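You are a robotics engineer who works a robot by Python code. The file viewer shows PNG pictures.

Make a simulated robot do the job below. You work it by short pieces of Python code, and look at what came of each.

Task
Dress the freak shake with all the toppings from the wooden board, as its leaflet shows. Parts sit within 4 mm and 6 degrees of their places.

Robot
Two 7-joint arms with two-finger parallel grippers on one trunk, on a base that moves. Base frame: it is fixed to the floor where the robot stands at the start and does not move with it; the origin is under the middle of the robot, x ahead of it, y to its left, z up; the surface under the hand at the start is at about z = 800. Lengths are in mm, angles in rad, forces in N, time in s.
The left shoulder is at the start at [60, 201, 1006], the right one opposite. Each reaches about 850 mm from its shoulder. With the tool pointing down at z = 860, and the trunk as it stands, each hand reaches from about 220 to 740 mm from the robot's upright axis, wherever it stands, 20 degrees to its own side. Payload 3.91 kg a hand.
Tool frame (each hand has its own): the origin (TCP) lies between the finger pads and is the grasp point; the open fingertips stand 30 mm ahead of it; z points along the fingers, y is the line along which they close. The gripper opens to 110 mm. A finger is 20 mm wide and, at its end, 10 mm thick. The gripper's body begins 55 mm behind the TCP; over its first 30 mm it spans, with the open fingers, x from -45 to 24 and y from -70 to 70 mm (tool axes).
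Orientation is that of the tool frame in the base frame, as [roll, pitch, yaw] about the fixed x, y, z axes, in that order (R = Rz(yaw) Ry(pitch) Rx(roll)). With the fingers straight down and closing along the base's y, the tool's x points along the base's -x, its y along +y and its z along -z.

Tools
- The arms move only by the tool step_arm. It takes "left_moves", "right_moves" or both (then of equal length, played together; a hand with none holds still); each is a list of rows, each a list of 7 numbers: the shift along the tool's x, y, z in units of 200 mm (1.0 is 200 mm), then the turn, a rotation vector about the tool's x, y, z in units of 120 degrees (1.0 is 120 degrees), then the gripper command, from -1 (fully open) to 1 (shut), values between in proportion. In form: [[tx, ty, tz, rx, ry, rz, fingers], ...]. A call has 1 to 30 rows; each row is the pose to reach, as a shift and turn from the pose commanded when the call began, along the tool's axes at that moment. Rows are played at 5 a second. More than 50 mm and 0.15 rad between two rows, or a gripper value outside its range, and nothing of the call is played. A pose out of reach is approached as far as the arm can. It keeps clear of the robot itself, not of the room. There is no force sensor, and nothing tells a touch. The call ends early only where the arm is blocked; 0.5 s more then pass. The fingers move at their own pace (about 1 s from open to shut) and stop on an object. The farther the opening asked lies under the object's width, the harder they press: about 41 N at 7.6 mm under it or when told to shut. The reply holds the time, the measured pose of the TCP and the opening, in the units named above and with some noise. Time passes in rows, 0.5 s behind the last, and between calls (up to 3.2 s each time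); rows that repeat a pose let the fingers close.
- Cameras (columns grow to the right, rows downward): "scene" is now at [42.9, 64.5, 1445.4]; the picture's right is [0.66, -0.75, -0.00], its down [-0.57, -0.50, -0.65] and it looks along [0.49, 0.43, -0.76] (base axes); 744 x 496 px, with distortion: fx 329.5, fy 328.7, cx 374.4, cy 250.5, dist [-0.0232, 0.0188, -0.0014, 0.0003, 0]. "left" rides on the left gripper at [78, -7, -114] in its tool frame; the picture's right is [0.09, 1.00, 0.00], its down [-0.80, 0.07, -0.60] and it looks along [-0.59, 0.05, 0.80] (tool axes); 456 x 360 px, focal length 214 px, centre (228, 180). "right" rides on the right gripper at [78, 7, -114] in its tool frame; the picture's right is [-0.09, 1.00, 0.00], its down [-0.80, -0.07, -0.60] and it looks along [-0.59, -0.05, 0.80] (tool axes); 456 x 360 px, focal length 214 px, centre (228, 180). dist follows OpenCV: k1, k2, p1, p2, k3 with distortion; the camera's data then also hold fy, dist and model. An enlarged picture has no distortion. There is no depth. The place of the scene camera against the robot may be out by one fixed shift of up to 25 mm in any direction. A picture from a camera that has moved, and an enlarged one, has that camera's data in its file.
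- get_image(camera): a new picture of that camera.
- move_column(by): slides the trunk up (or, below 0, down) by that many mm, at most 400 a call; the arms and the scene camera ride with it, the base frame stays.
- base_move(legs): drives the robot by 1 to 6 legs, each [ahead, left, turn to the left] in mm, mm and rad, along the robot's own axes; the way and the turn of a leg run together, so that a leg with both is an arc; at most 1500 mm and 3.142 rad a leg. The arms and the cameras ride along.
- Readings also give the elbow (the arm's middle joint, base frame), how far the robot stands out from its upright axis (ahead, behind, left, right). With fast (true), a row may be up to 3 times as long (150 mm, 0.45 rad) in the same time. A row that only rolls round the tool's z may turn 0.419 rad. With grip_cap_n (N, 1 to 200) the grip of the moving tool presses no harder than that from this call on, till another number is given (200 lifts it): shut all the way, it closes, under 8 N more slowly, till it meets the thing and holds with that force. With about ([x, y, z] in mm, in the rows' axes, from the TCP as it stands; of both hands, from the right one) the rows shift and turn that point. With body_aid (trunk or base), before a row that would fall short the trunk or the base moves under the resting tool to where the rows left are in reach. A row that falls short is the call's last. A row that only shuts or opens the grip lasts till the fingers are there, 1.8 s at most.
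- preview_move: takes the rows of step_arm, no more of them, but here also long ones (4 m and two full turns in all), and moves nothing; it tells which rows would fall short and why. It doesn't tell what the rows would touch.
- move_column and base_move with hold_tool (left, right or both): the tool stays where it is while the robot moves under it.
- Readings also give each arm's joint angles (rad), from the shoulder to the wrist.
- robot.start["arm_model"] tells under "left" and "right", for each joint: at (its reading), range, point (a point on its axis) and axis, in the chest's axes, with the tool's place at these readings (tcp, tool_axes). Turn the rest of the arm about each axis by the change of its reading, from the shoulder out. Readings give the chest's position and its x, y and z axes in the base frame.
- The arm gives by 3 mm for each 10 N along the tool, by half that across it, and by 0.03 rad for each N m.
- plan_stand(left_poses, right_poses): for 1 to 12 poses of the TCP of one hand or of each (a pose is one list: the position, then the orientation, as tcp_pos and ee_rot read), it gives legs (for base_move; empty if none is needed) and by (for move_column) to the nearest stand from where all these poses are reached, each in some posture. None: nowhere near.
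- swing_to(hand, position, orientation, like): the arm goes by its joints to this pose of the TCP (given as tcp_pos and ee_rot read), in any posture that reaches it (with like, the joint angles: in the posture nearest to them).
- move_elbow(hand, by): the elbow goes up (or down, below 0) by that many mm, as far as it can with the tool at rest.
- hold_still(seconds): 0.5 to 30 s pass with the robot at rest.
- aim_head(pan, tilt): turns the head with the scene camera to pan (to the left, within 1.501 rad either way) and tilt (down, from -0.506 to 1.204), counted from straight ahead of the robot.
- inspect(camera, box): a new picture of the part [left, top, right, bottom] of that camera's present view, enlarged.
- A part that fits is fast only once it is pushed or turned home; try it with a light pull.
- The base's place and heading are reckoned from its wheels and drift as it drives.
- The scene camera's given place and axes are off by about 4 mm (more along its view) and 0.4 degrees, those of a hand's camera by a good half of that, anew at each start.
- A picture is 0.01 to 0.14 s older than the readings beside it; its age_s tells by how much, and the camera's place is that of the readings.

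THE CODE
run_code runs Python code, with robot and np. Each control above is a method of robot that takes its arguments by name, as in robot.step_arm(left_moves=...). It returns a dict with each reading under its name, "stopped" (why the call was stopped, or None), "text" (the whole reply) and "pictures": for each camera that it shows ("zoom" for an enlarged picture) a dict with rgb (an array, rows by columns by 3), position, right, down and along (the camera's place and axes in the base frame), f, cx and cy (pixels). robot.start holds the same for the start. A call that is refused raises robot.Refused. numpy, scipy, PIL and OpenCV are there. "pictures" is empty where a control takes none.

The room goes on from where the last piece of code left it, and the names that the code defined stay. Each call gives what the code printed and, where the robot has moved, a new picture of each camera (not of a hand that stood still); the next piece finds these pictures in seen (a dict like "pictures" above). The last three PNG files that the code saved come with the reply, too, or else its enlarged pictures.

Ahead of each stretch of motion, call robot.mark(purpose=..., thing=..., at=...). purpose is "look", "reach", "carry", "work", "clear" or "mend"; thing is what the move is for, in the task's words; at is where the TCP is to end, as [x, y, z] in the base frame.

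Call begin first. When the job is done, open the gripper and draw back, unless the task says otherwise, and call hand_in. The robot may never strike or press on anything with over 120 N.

Request:
begin()

```text
The code runs in /workdir/runs/start0.
time: 0.0
left_tcp_pos: [357.6, 466.0, 1195.2]
left_ee_rot: [-3.14, -0.001, 3.14]
left_finger_gap: 110.2
left_joint angles: [0.337, 0.091, -0.026, 1.072, -0.337, 1.836, -0.476]
left_elbow: [87.6, 324.8, 1318.2]
right_tcp_pos: [445.0, 15.3, 1127.1]
right_ee_rot: [-3.141, -0.002, -3.141]
right_finger_gap: 110.1
right_joint angles: [-0.641, 0.588, 0.08, 1.136, -0.309, 1.649, 0.724]
right_elbow: [209.1, -190.1, 1307.1]
trunk travel left (down, up): [-450.0, 140.0]
robot x, y, heading: [-0.2, -0.6, -0.003]
stands out: [498.0, 287.0, 535.0, 297.0]
chest position: [1.3, 1.3, 1005.1]
chest axes: [[1.0, 0.0, -0.0015], [0.0, 1.0, -0.001], [0.0015, 0.001, 1.0]]
head pan, tilt: [0.728, 0.86]
at 0 s; pictures: scene, right, left
```

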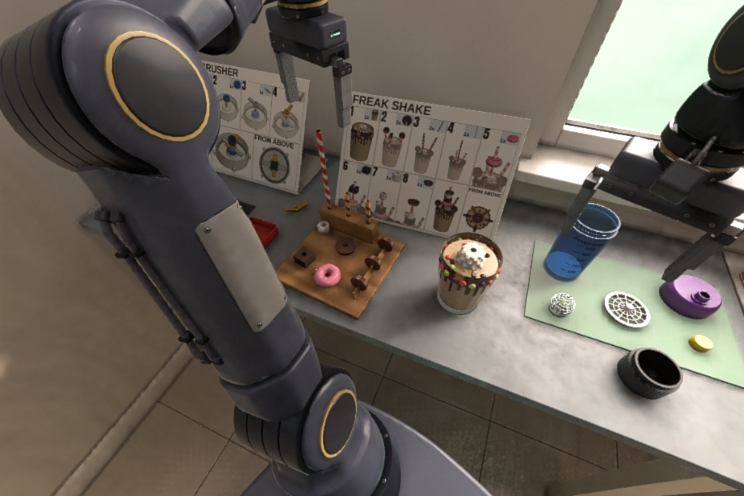

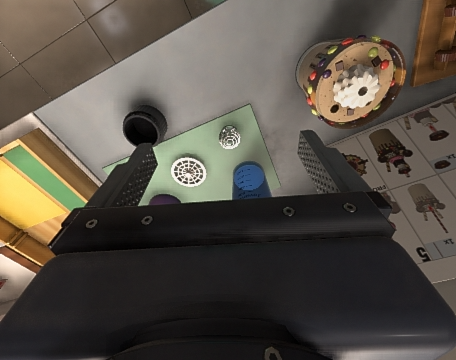

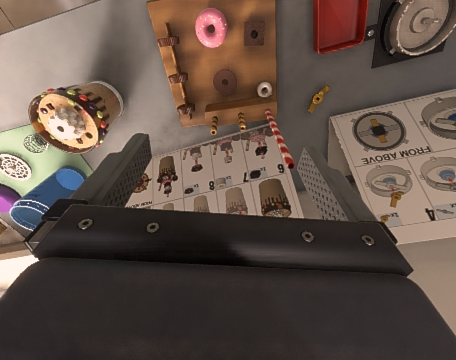

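```python
from PIL import Image
import json
print(robot.start.keys())
def sv(p,name):
    Image.fromarray(np.asarray(p['rgb']).astype('uint8')).save(name)
r=robot.inspect(camera='scene',box=[330,85,535,245]); print(r['text']); sv(r['pictures']['zoom'],'leaf.png'); print(r['pictures']['zoom']['rgb'].shape)
r=robot.inspect(camera='scene',box=[270,120,420,325]); sv(r['pictures']['zoom'],'board.png')
r=robot.inspect(camera='scene',box=[410,215,530,325]); sv(r['pictures']['zoom'],'shake.png')
print({k:v for k,v in r['pictures']['zoom'].items() if k!='rgb'})
print(robot.start['arm_model'])
```

```text
dict_keys(['stopped', 'text', 'time', 'left_tcp_pos', 'left_ee_rot', 'left_finger_gap', 'left_joint angles', 'left_elbow', 'right_tcp_pos', 'right_ee_rot', 'right_finger_gap', 'right_joint angles', 'right_elbow', 'trunk travel left (down, up)', 'robot x, y, heading', 'stands out', 'chest position', 'chest axes', 'head pan, tilt', 'pictures', 'arm_model'])
3.10 times; it has an f, cx and cy of its own
(500, 744, 3)
{'position': array([  42.9,   64.5, 1445.4]), 'right': array([ 6.647e-01, -7.471e-01, -2.000e-04]), 'down': array([-0.5673, -0.5046, -0.6508]), 'along': array([ 0.4861,  0.4327, -0.7593]), 'f': 1487.9, 'cx': -61.8, 'cy': 160.6, 'age_s': 0.094}
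{'left': {'at': [0.33702, 0.08988, -0.02635, 1.07093, -0.33615, 1.83644, -0.47595], 'range': [[-2.25147, 2.25147], [-1.46608, 2.05949], [-2.56563, 2.56563], [0.03491, 2.6529], [-2.86234, 2.86234], [-2.00713, 2.00713], [-3.00197, 3.00197]], 'point': [[58.7, 145.3, -150.7], [58.5, 200.4, 0.5], [66.9, 237.7, 94.4], [86.6, 324.9, 313.5], [172.2, 369.0, 339.9], [354.1, 462.7, 396.1], [354.2, 462.8, 326.1]], 'axis': [[-0.0014, 0.3419, 0.9397], [-0.3303, 0.8868, -0.3232], [-0.0833, -0.3685, -0.9259], [-0.3549, 0.8792, -0.3179], [-0.8572, -0.4417, -0.2648], [-0.4581, 0.8889, 0.0001], [-0.002, -0.0011, 1.0]], 'slides': [False, False, False, False, False, False, False], 'tcp': [354.5, 463.0, 191.1], 'tool_axes': [[-1.0, 0.0001, -0.002], [0.0001, 1.0, 0.0011], [0.002, 0.0011, -1.0]]}, 'right': {'at': [-0.63984, 0.58835, 0.08098, 1.13638, -0.30857, 1.64986, 0.72379], 'range': [[-2.25147, 2.25147], [-1.46608, 2.05949], [-2.56563, 2.56563], [0.03491, 2.6529], [-2.86234, 2.86234], [-2.00713, 2.00713], [-3.00197, 3.00197]], 'point': [[58.7, -147.1, -151.0], [58.5, -202.4, 0.1], [103.5, -199.9, 90.9], [208.5, -194.0, 302.9], [283.1, -128.0, 311.0], [441.5, 12.0, 328.2], [441.6, 12.1, 258.2]], 'axis': [[0.0014, 0.3439, -0.939], [-0.5975, 0.7533, 0.275], [0.4439, 0.0251, 0.8957], [-0.6496, 0.6976, 0.3023], [0.7468, 0.6601, 0.0813], [-0.6623, 0.7493, -0.0004], [0.002, 0.0012, -1.0]], 'slides': [False, False, False, False, False, False, False], 'tcp': [441.9, 12.3, 123.2], 'tool_axes': [[-1.0, 0.0, -0.002], [-0.0001, 1.0, 0.0012], [0.002, 0.0012, -1.0]]}}
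at 0 s; pictures: leaf.png, board.png, shake.png
```

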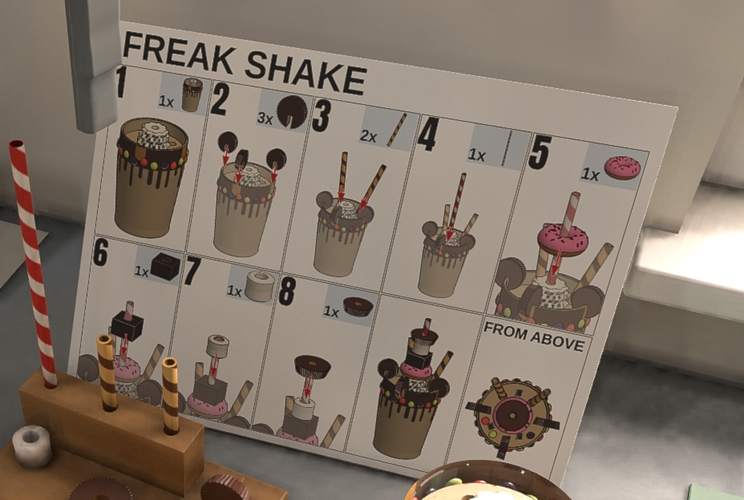

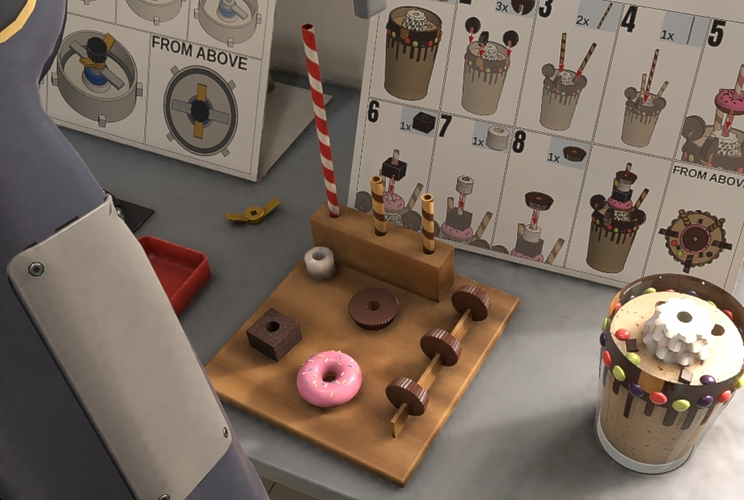

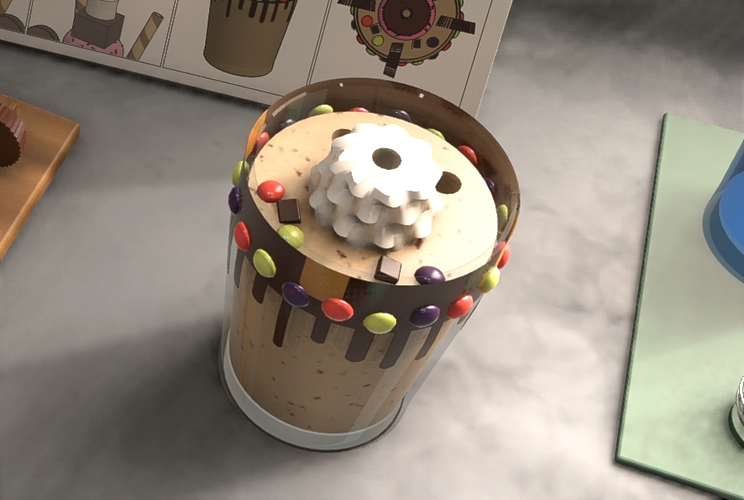

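```python
def Z(cam,box,name):
    r=robot.inspect(camera=cam,box=box); p=r['pictures']['zoom']; sv(p,name); return p
p=Z('scene',[342,100,422,170],'a.png')
p=Z('scene',[405,110,485,185],'b.png')
p=Z('scene',[425,170,515,240],'c.png')
```

```text
at 0 s; pictures: a.png, b.png, c.png
```

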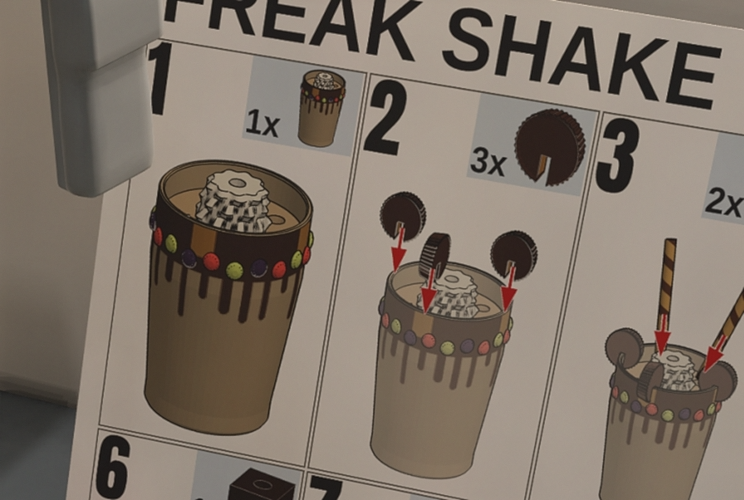

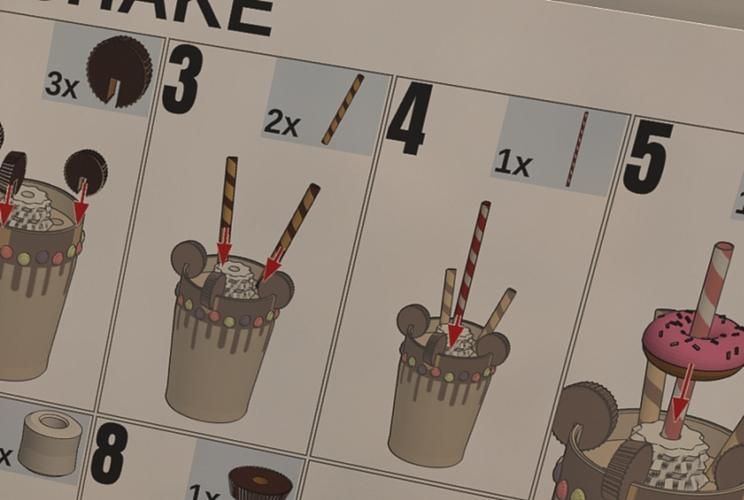

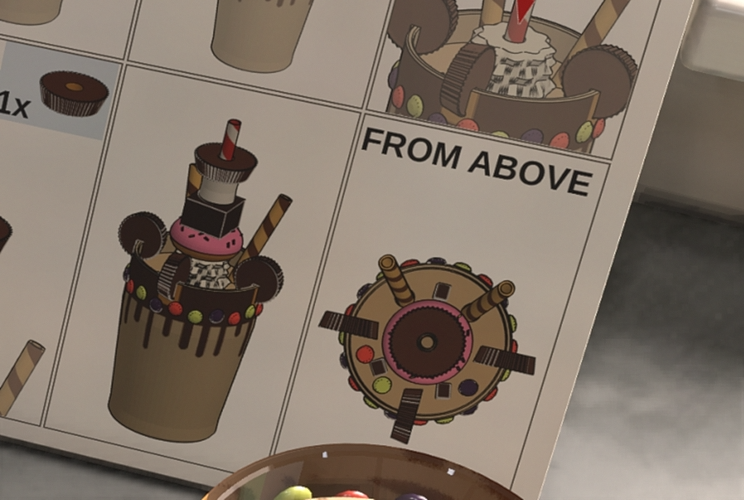

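```python
p=Z('scene',[335,158,435,228],'a.png')
p=Z('scene',[458,195,500,238],'b.png')
p=Z('scene',[468,125,528,190],'c.png')
```

```text
at 0 s; pictures: a.png, b.png, c.png
```

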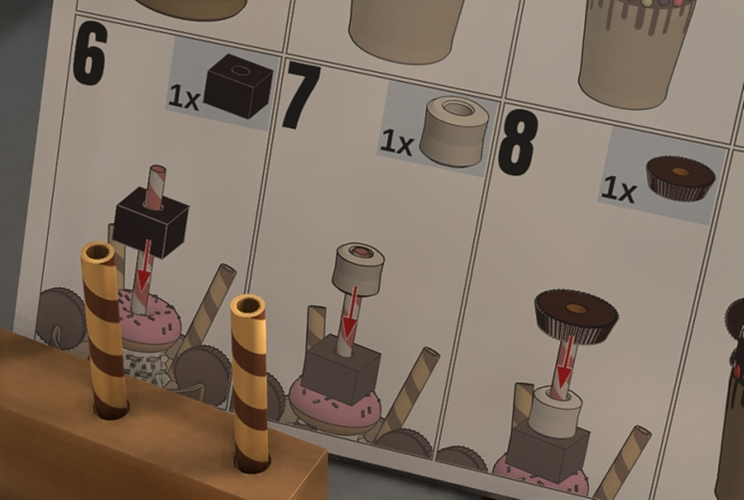

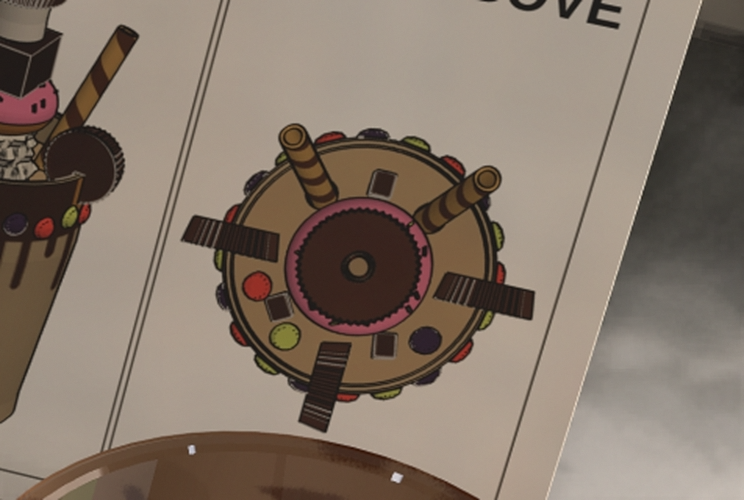

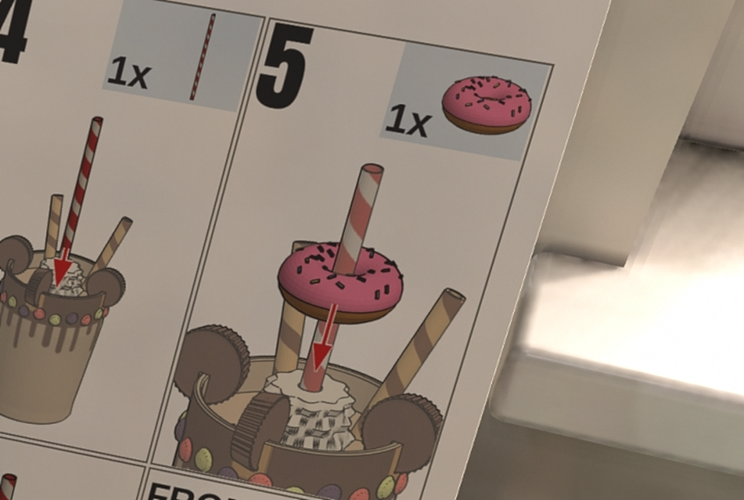

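```python
pb1=Z('scene',[340,228,405,305],'a.png')
pb2=Z('left',[140,0,300,150],'b.png')
pb3=Z('scene',[285,205,365,295],'c.png')
```

```text
at 0 s; pictures: a.png, b.png, c.png
```

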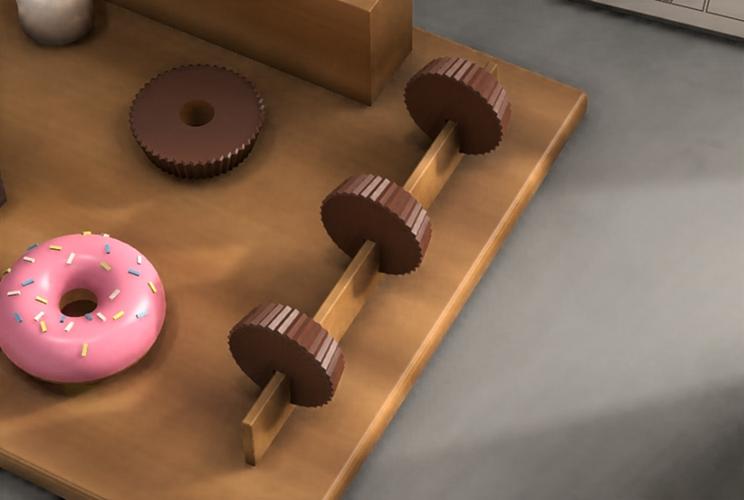

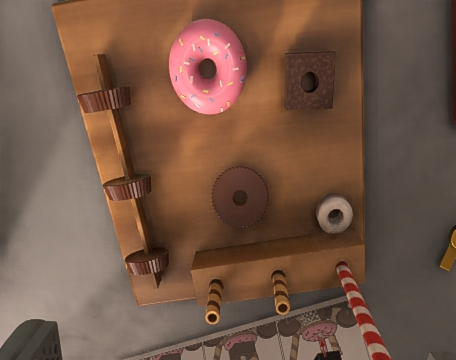

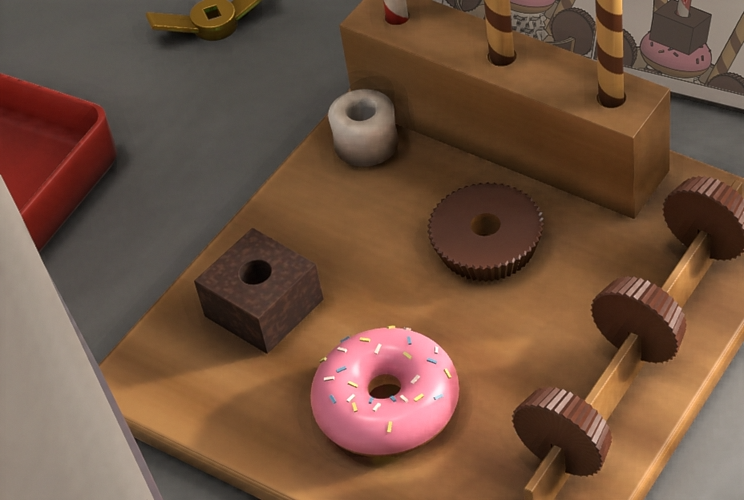

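```python
ps1=Z('scene',[432,228,510,296],'a.png')
ps2=Z('right',[290,25,415,140],'b.png')
ps3=Z('left',[15,70,135,160],'c.png')
```

```text
at 0 s; pictures: a.png, b.png, c.png
```

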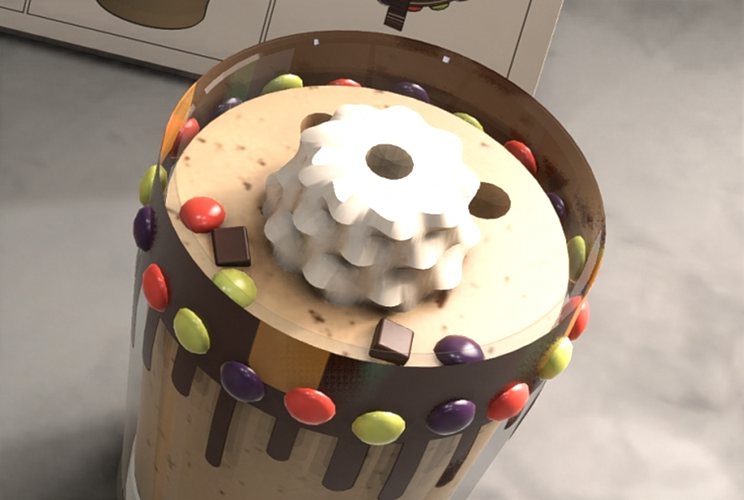

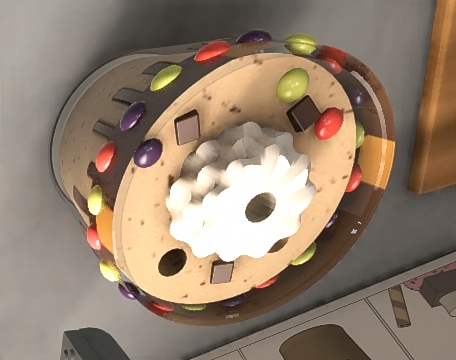

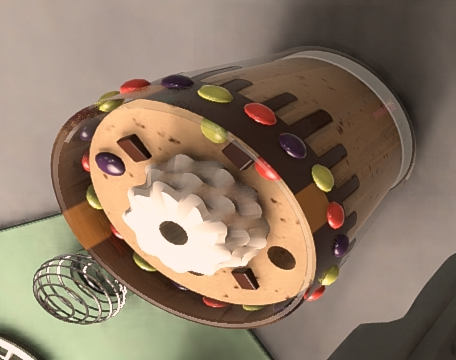

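```python
from scipy.spatial.transform import Rotation as Rot
from scipy.optimize import least_squares
import cv2
np.set_printoptions(precision=2,suppress=True,linewidth=150)
def ray(p,u,v):
    d=np.array(p['along'])+np.array(p['right'])*(u-p['cx'])/p['f']+np.array(p['down'])*(v-p['cy'])/p['f']
    return np.array(p['position'],float),d/np.linalg.norm(d)
def proj(p,X):
    d=np.asarray(X,float)-p['position']
    z=d@p['along']
    return np.stack([p['cx']+p['f']*(d@p['right'])/z,p['cy']+p['f']*(d@p['down'])/z],-1)
def tri(*obs):
    A=np.zeros((3,3));b=np.zeros(3);rs=[]
    for p,u,v in obs:
        o,d=ray(p,u,v);M=np.eye(3)-np.outer(d,d);A+=M;b+=M@o;rs.append((o,d))
    X=np.linalg.solve(A,b)
    return X,np.array([np.linalg.norm(np.cross(X-o,d)) for o,d in rs])
def onz(p,u,v,z):
    o,d=ray(p,u,v);return o+d*(z-o[2])/d[2]
S=(ps1,389.5,161);R_=(ps2,260.5,206.5);L=(ps3,173,233)
print(tri(S,R_,L),tri(R_,L),tri(S,R_),tri(S,L))
print('brownie',tri((pb2,309.5,81),(pb3,256,271)))
print('cup',tri((pb2,240,198),(pb3,486,224)))
print('marsh',tri((pb2,336,216),(pb3,360,109)))
for k in ['left','right']:
    print({a:b for a,b in robot.start['pictures'][k].items() if a!='rgb'})
print({a:b for a,b in robot.start['pictures']['scene'].items() if a!='rgb'})
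print(ps2['f'],ps3['f'],pb2['f'],ps1['f'])
```

```text
(array([455.13, 187.15, 970.24]), array([14.6 , 11.11,  6.13])) (array([453.26, 183.53, 958.25]), array([1.69, 1.69])) (array([449.97, 180.3 , 984.89]), array([11.89, 11.89])) (array([453.62, 193.54, 979.72]), array([8.76, 8.76]))
brownie (array([293.92, 502.86, 874.69]), array([1.17, 1.17]))
cup (array([378.89, 459.54, 862.71]), array([3.8, 3.8]))
marsh (array([380.88, 536.64, 879.86]), array([2.92, 2.92]))
{'position': array([ 281.4,  458.9, 1308.3]), 'right': array([-0.09,  1.  , -0.  ]), 'down': array([0.8 , 0.07, 0.59]), 'along': array([ 0.59,  0.05, -0.8 ]), 'f': 213.7, 'cx': 228.0, 'cy': 180.0, 'age_s': 0.098}
{'position': array([ 368.2,   20.2, 1241.1]), 'right': array([ 0.09,  1.  , -0.  ]), 'down': array([ 0.8 , -0.07,  0.59]), 'along': array([ 0.59, -0.05, -0.81]), 'f': 213.7, 'cx': 228.0, 'cy': 180.0, 'age_s': 0.095}
{'position': array([  42.9,   64.5, 1445.4]), 'right': array([ 0.66, -0.75, -0.  ]), 'down': array([-0.57, -0.5 , -0.65]), 'along': array([ 0.49,  0.43, -0.76]), 'f': 329.5, 'cx': 374.4, 'cy': 250.5, 'fy': 328.7, 'dist': array([-0.02,  0.02, -0.  ,  0.  ,  0.  ]), 'model': 'radial', 'age_s': 0.094}
668.9 812.0 512.9 2408.2
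at 0 s; pictures: none, as the robot has not moved
```

```python
from PIL import ImageDraw
def grid(p,name,scale=2,crop=None,step=20,marks=None,gamma=1.0,lines=None):
    a=np.asarray(p['rgb']).astype('uint8')
    if gamma!=1: a=(255*(a/255.)**gamma).astype('uint8')
    im=Image.fromarray(a)
    if crop is None: crop=(0,0,im.width,im.height)
    x0,y0,x1,y1=[int(c) for c in crop]
    im=im.crop((x0,y0,x1,y1)).resize((int((x1-x0)*scale),int((y1-y0)*scale)),Image.BICUBIC)
    d=ImageDraw.Draw(im)
    T=lambda u,v:((u-x0+.5)*scale-.5,(v-y0+.5)*scale-.5)
    if lines is not None:
        for ln in lines:
            d.line([T(*q) for q in ln],fill=(0,255,255),width=1)
    if marks is not None:
        for m in marks:
            x,y=T(*m); d.line([x-5,y,x+5,y],fill=(0,255,0)); d.line([x,y-5,x,y+5],fill=(0,255,0))
    im.save(name)
pR=Z('right',[298,32,410,132],'a.png'); grid(pR,'a.png',2)
pL=Z('left',[22,78,128,156],'b.png'); grid(pL,'b.png',2)
pS=Z('scene',[425,228,515,318],'c.png'); grid(pS,'c.png',2)
print(pR['f'],pL['f'],pS['f'])
```

```text
769.3 919.3 1818.0
at 0 s; pictures: a.png, b.png, c.png
```

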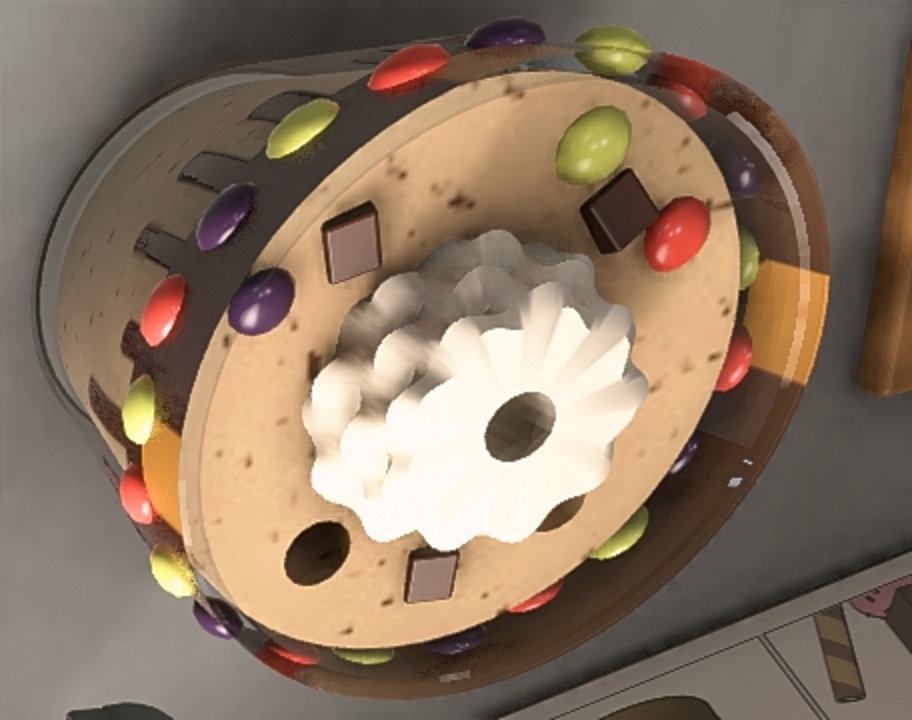

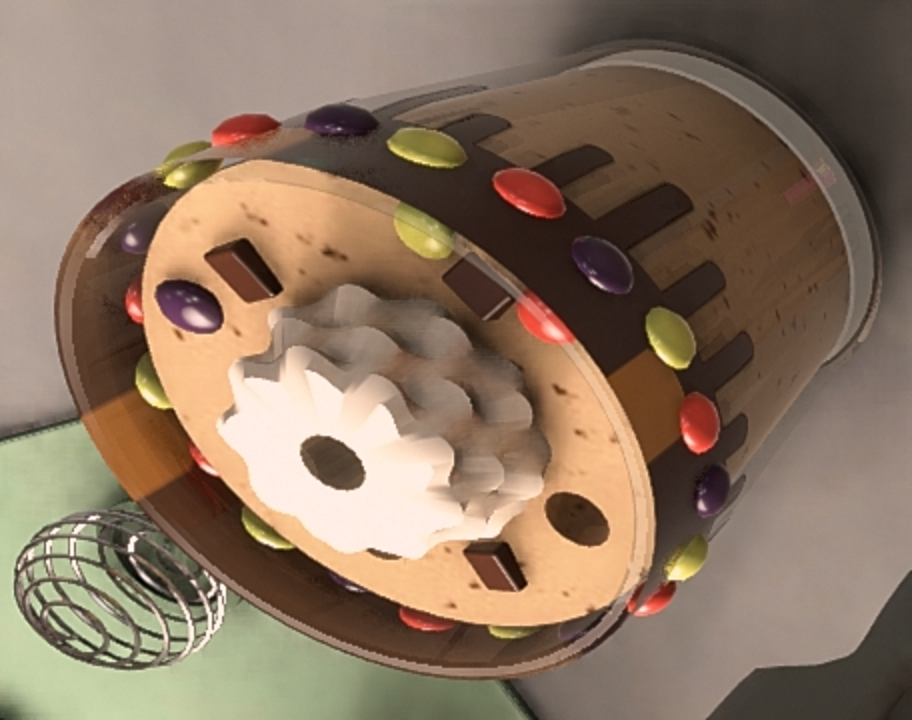

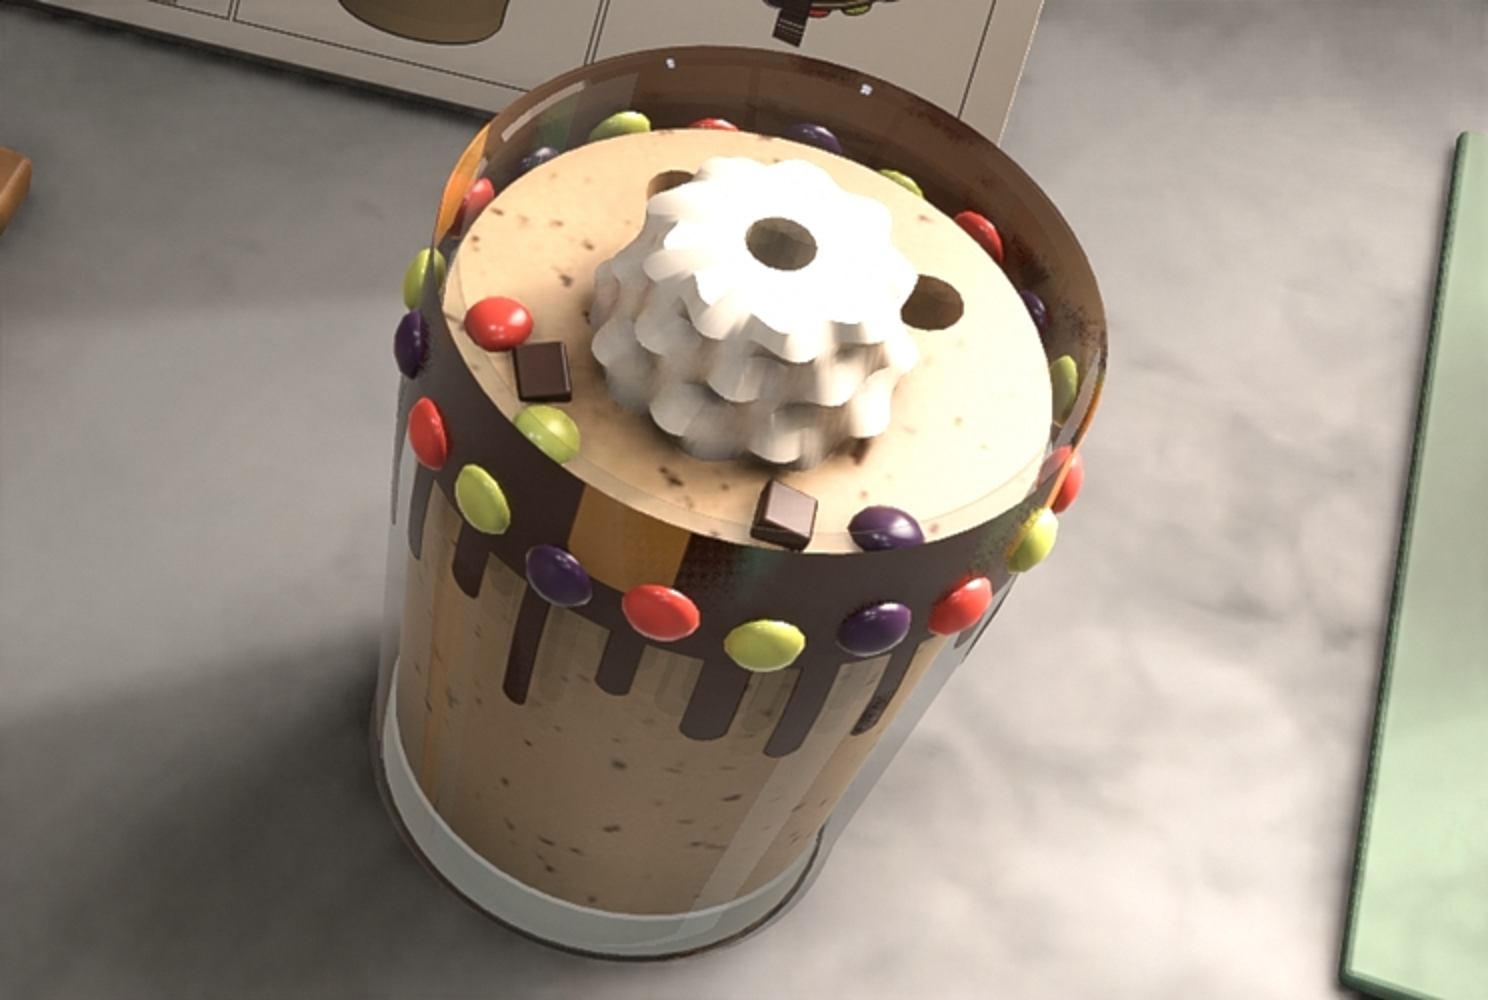

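```python
bL1=Z('left',[145,0,285,75],'a.png'); grid(bL1,'a.png',2.5)
bL2=Z('left',[165,65,300,175],'b.png'); grid(bL2,'b.png',2.5)
bS=Z('scene',[272,190,412,322],'c.png'); grid(bS,'c.png',2)
```

```text
at 0 s; pictures: a.png, b.png, c.png
```

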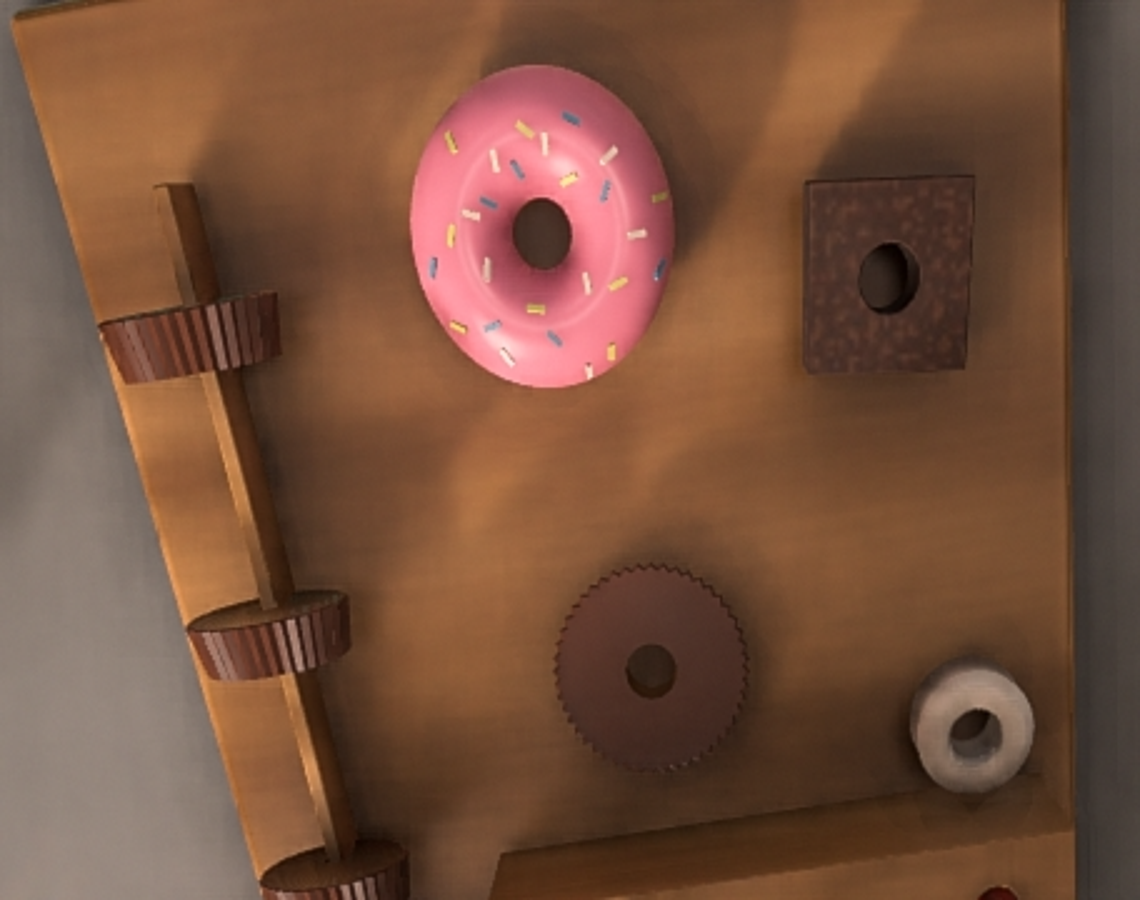

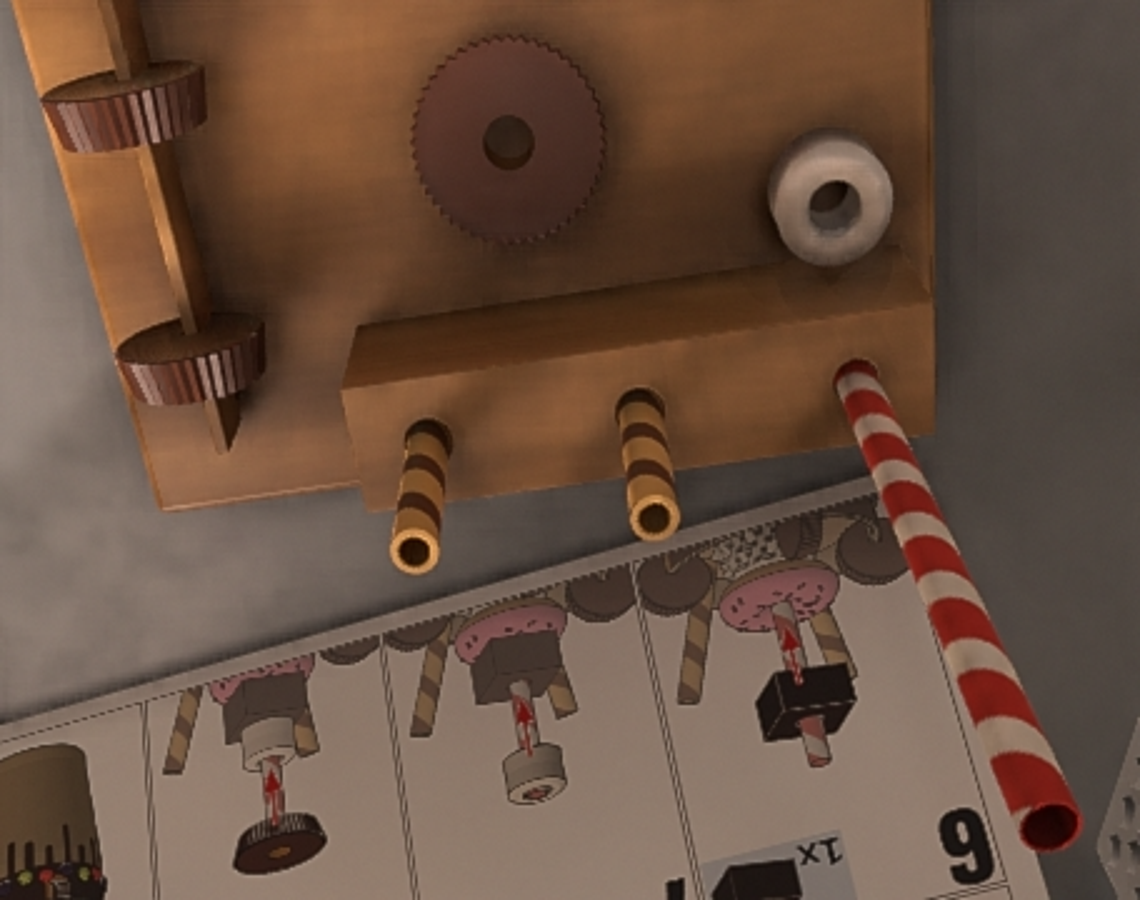

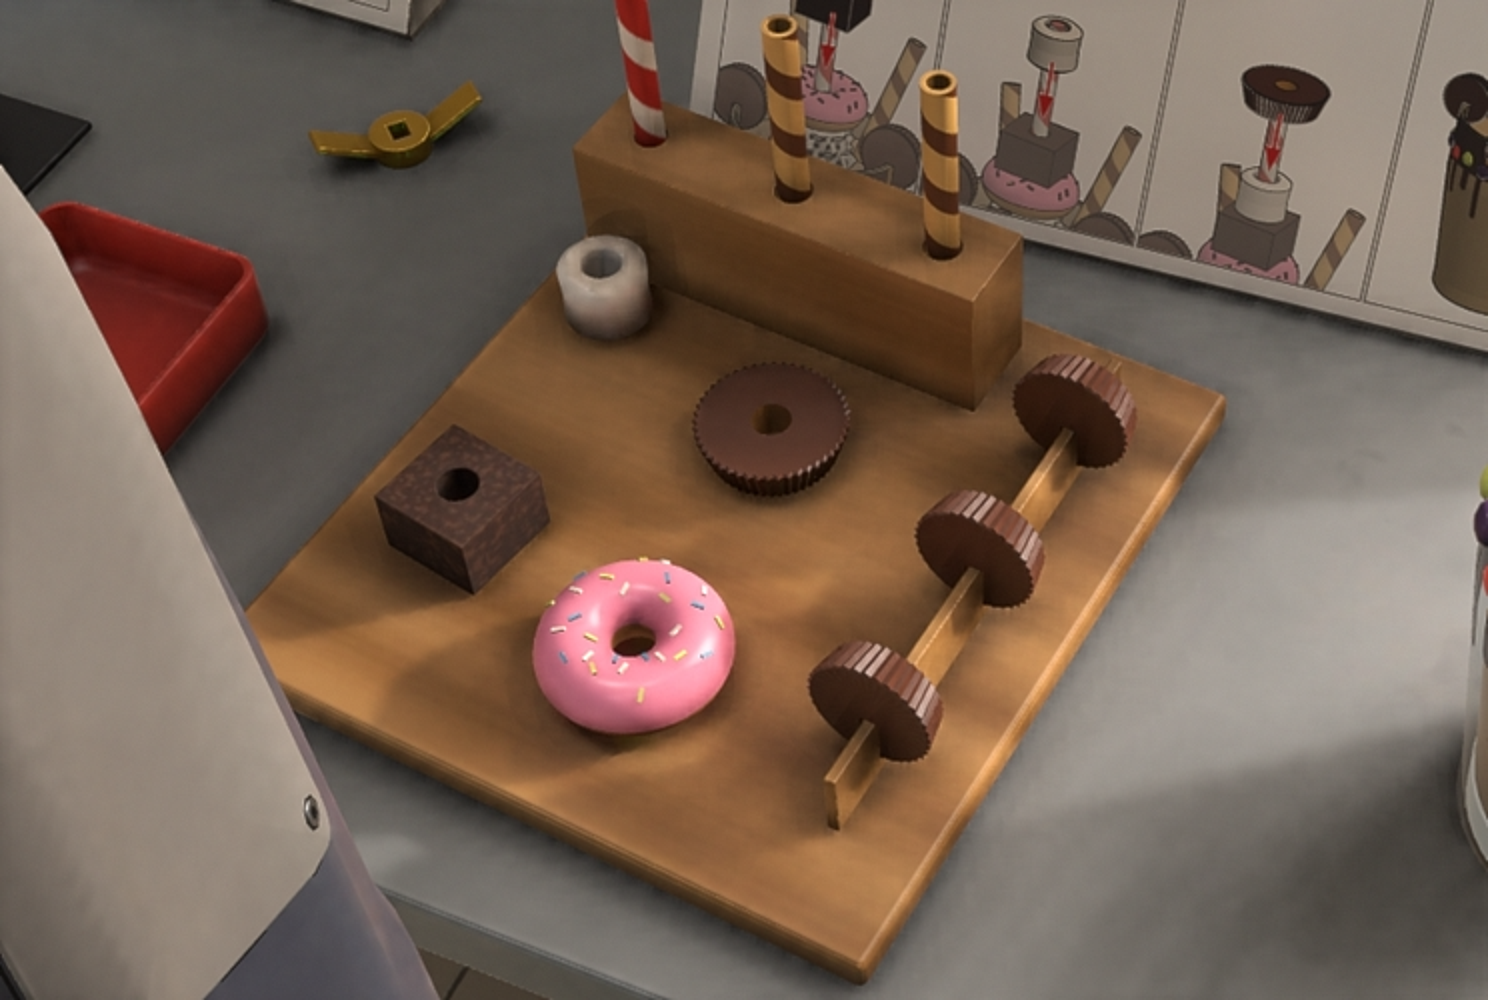

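```python
fS1=Z('scene',[262,20,372,145],'a.png'); grid(fS1,'a.png',2)
fS2=Z('scene',[540,170,744,330],'b.png'); grid(fS2,'b.png',2)
mR=Z('right',[110,90,290,215],'c.png'); grid(mR,'c.png',2.5)
```

```text
at 0 s; pictures: a.png, b.png, c.png
```

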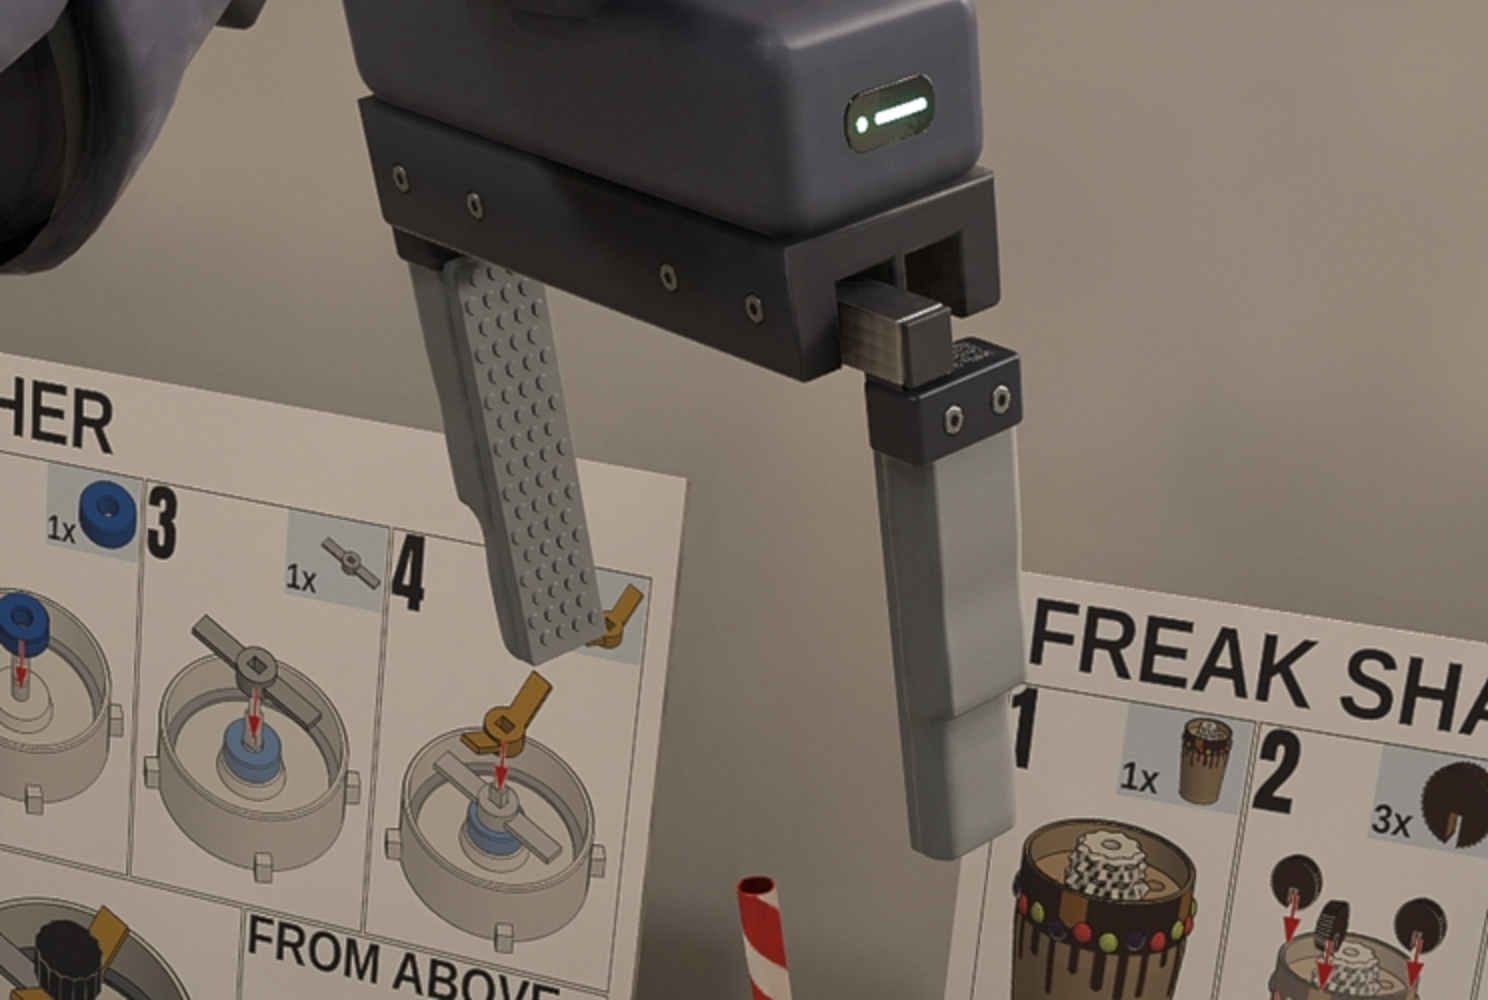

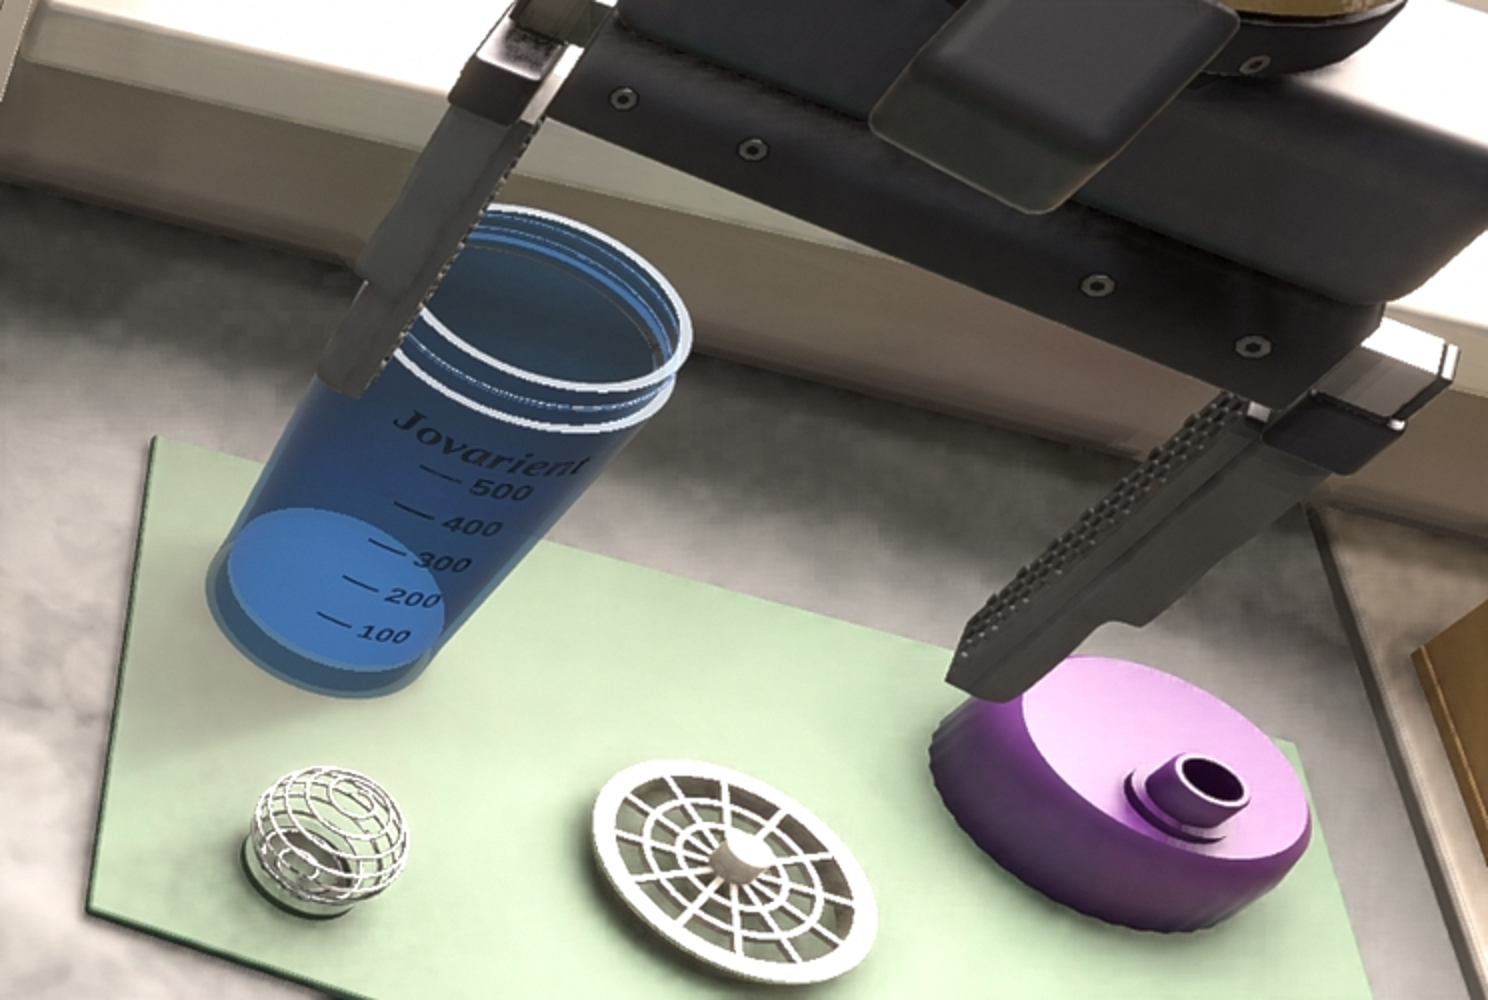

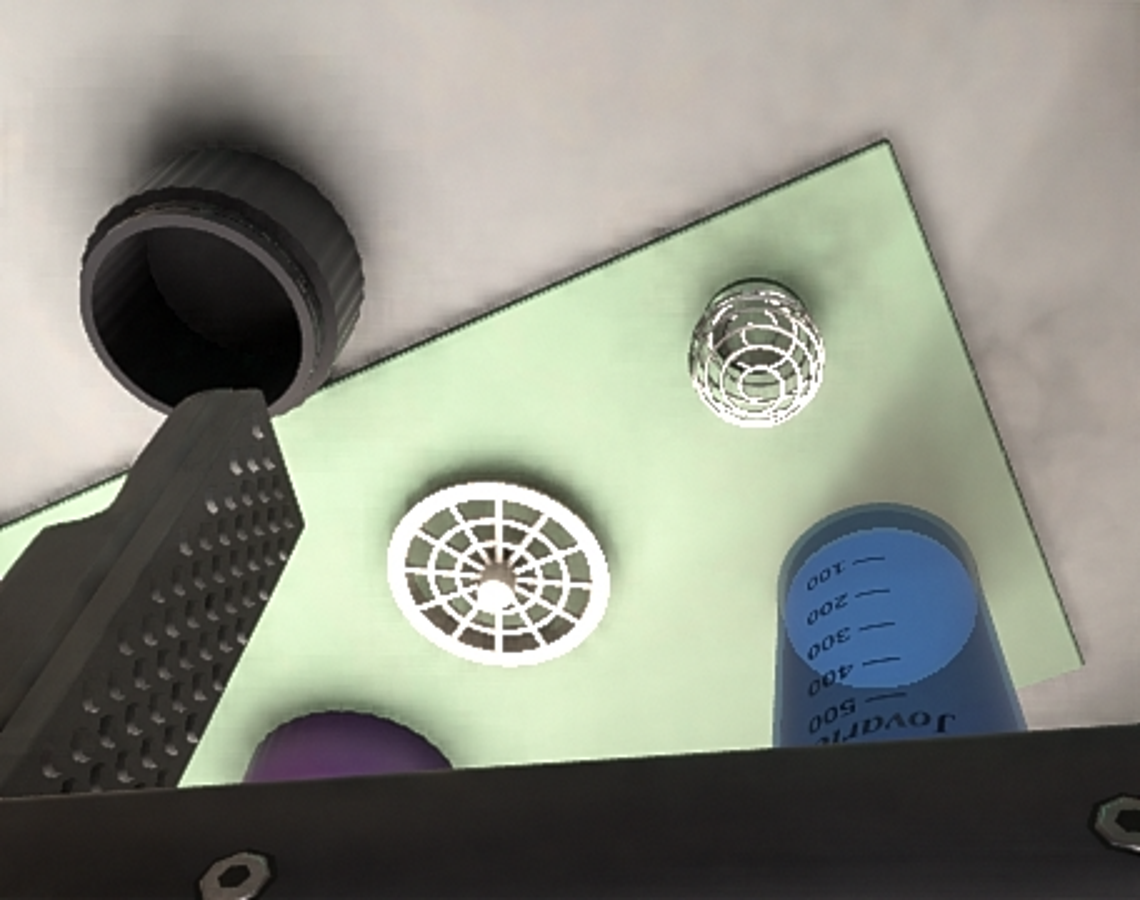

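```python
for i in range(4):
    r=robot.get_image(camera='left'); p=r['pictures']['left']; print(p['position'],np.array(p['along'])*1000,np.array(p['right'])*1000,r.keys())
print(r['text'])
gL=Z('left',[70,115,385,255],'a.png'); grid(gL,'a.png',3)
gR=Z('right',[70,115,385,255],'b.png'); grid(gR,'b.png',3)
```

```text
[ 281.4  458.9 1308.3] [ 591.5   52.6 -804.7] [-88.9 996.   -0.2] dict_keys(['stopped', 'text', 'taken', 'pictures'])
[ 281.4  458.9 1308.3] [ 591.5   52.6 -804.7] [-88.9 996.   -0.2] dict_keys(['stopped', 'text', 'taken', 'pictures'])
[ 281.4  458.9 1308.3] [ 591.5   52.6 -804.7] [-88.9 996.   -0.2] dict_keys(['stopped', 'text', 'taken', 'pictures'])
[ 281.4  458.9 1308.3] [ 591.5   52.6 -804.7] [-88.9 996.   -0.2] dict_keys(['stopped', 'text', 'taken', 'pictures'])
taken
at 0 s; pictures: a.png, b.png
```

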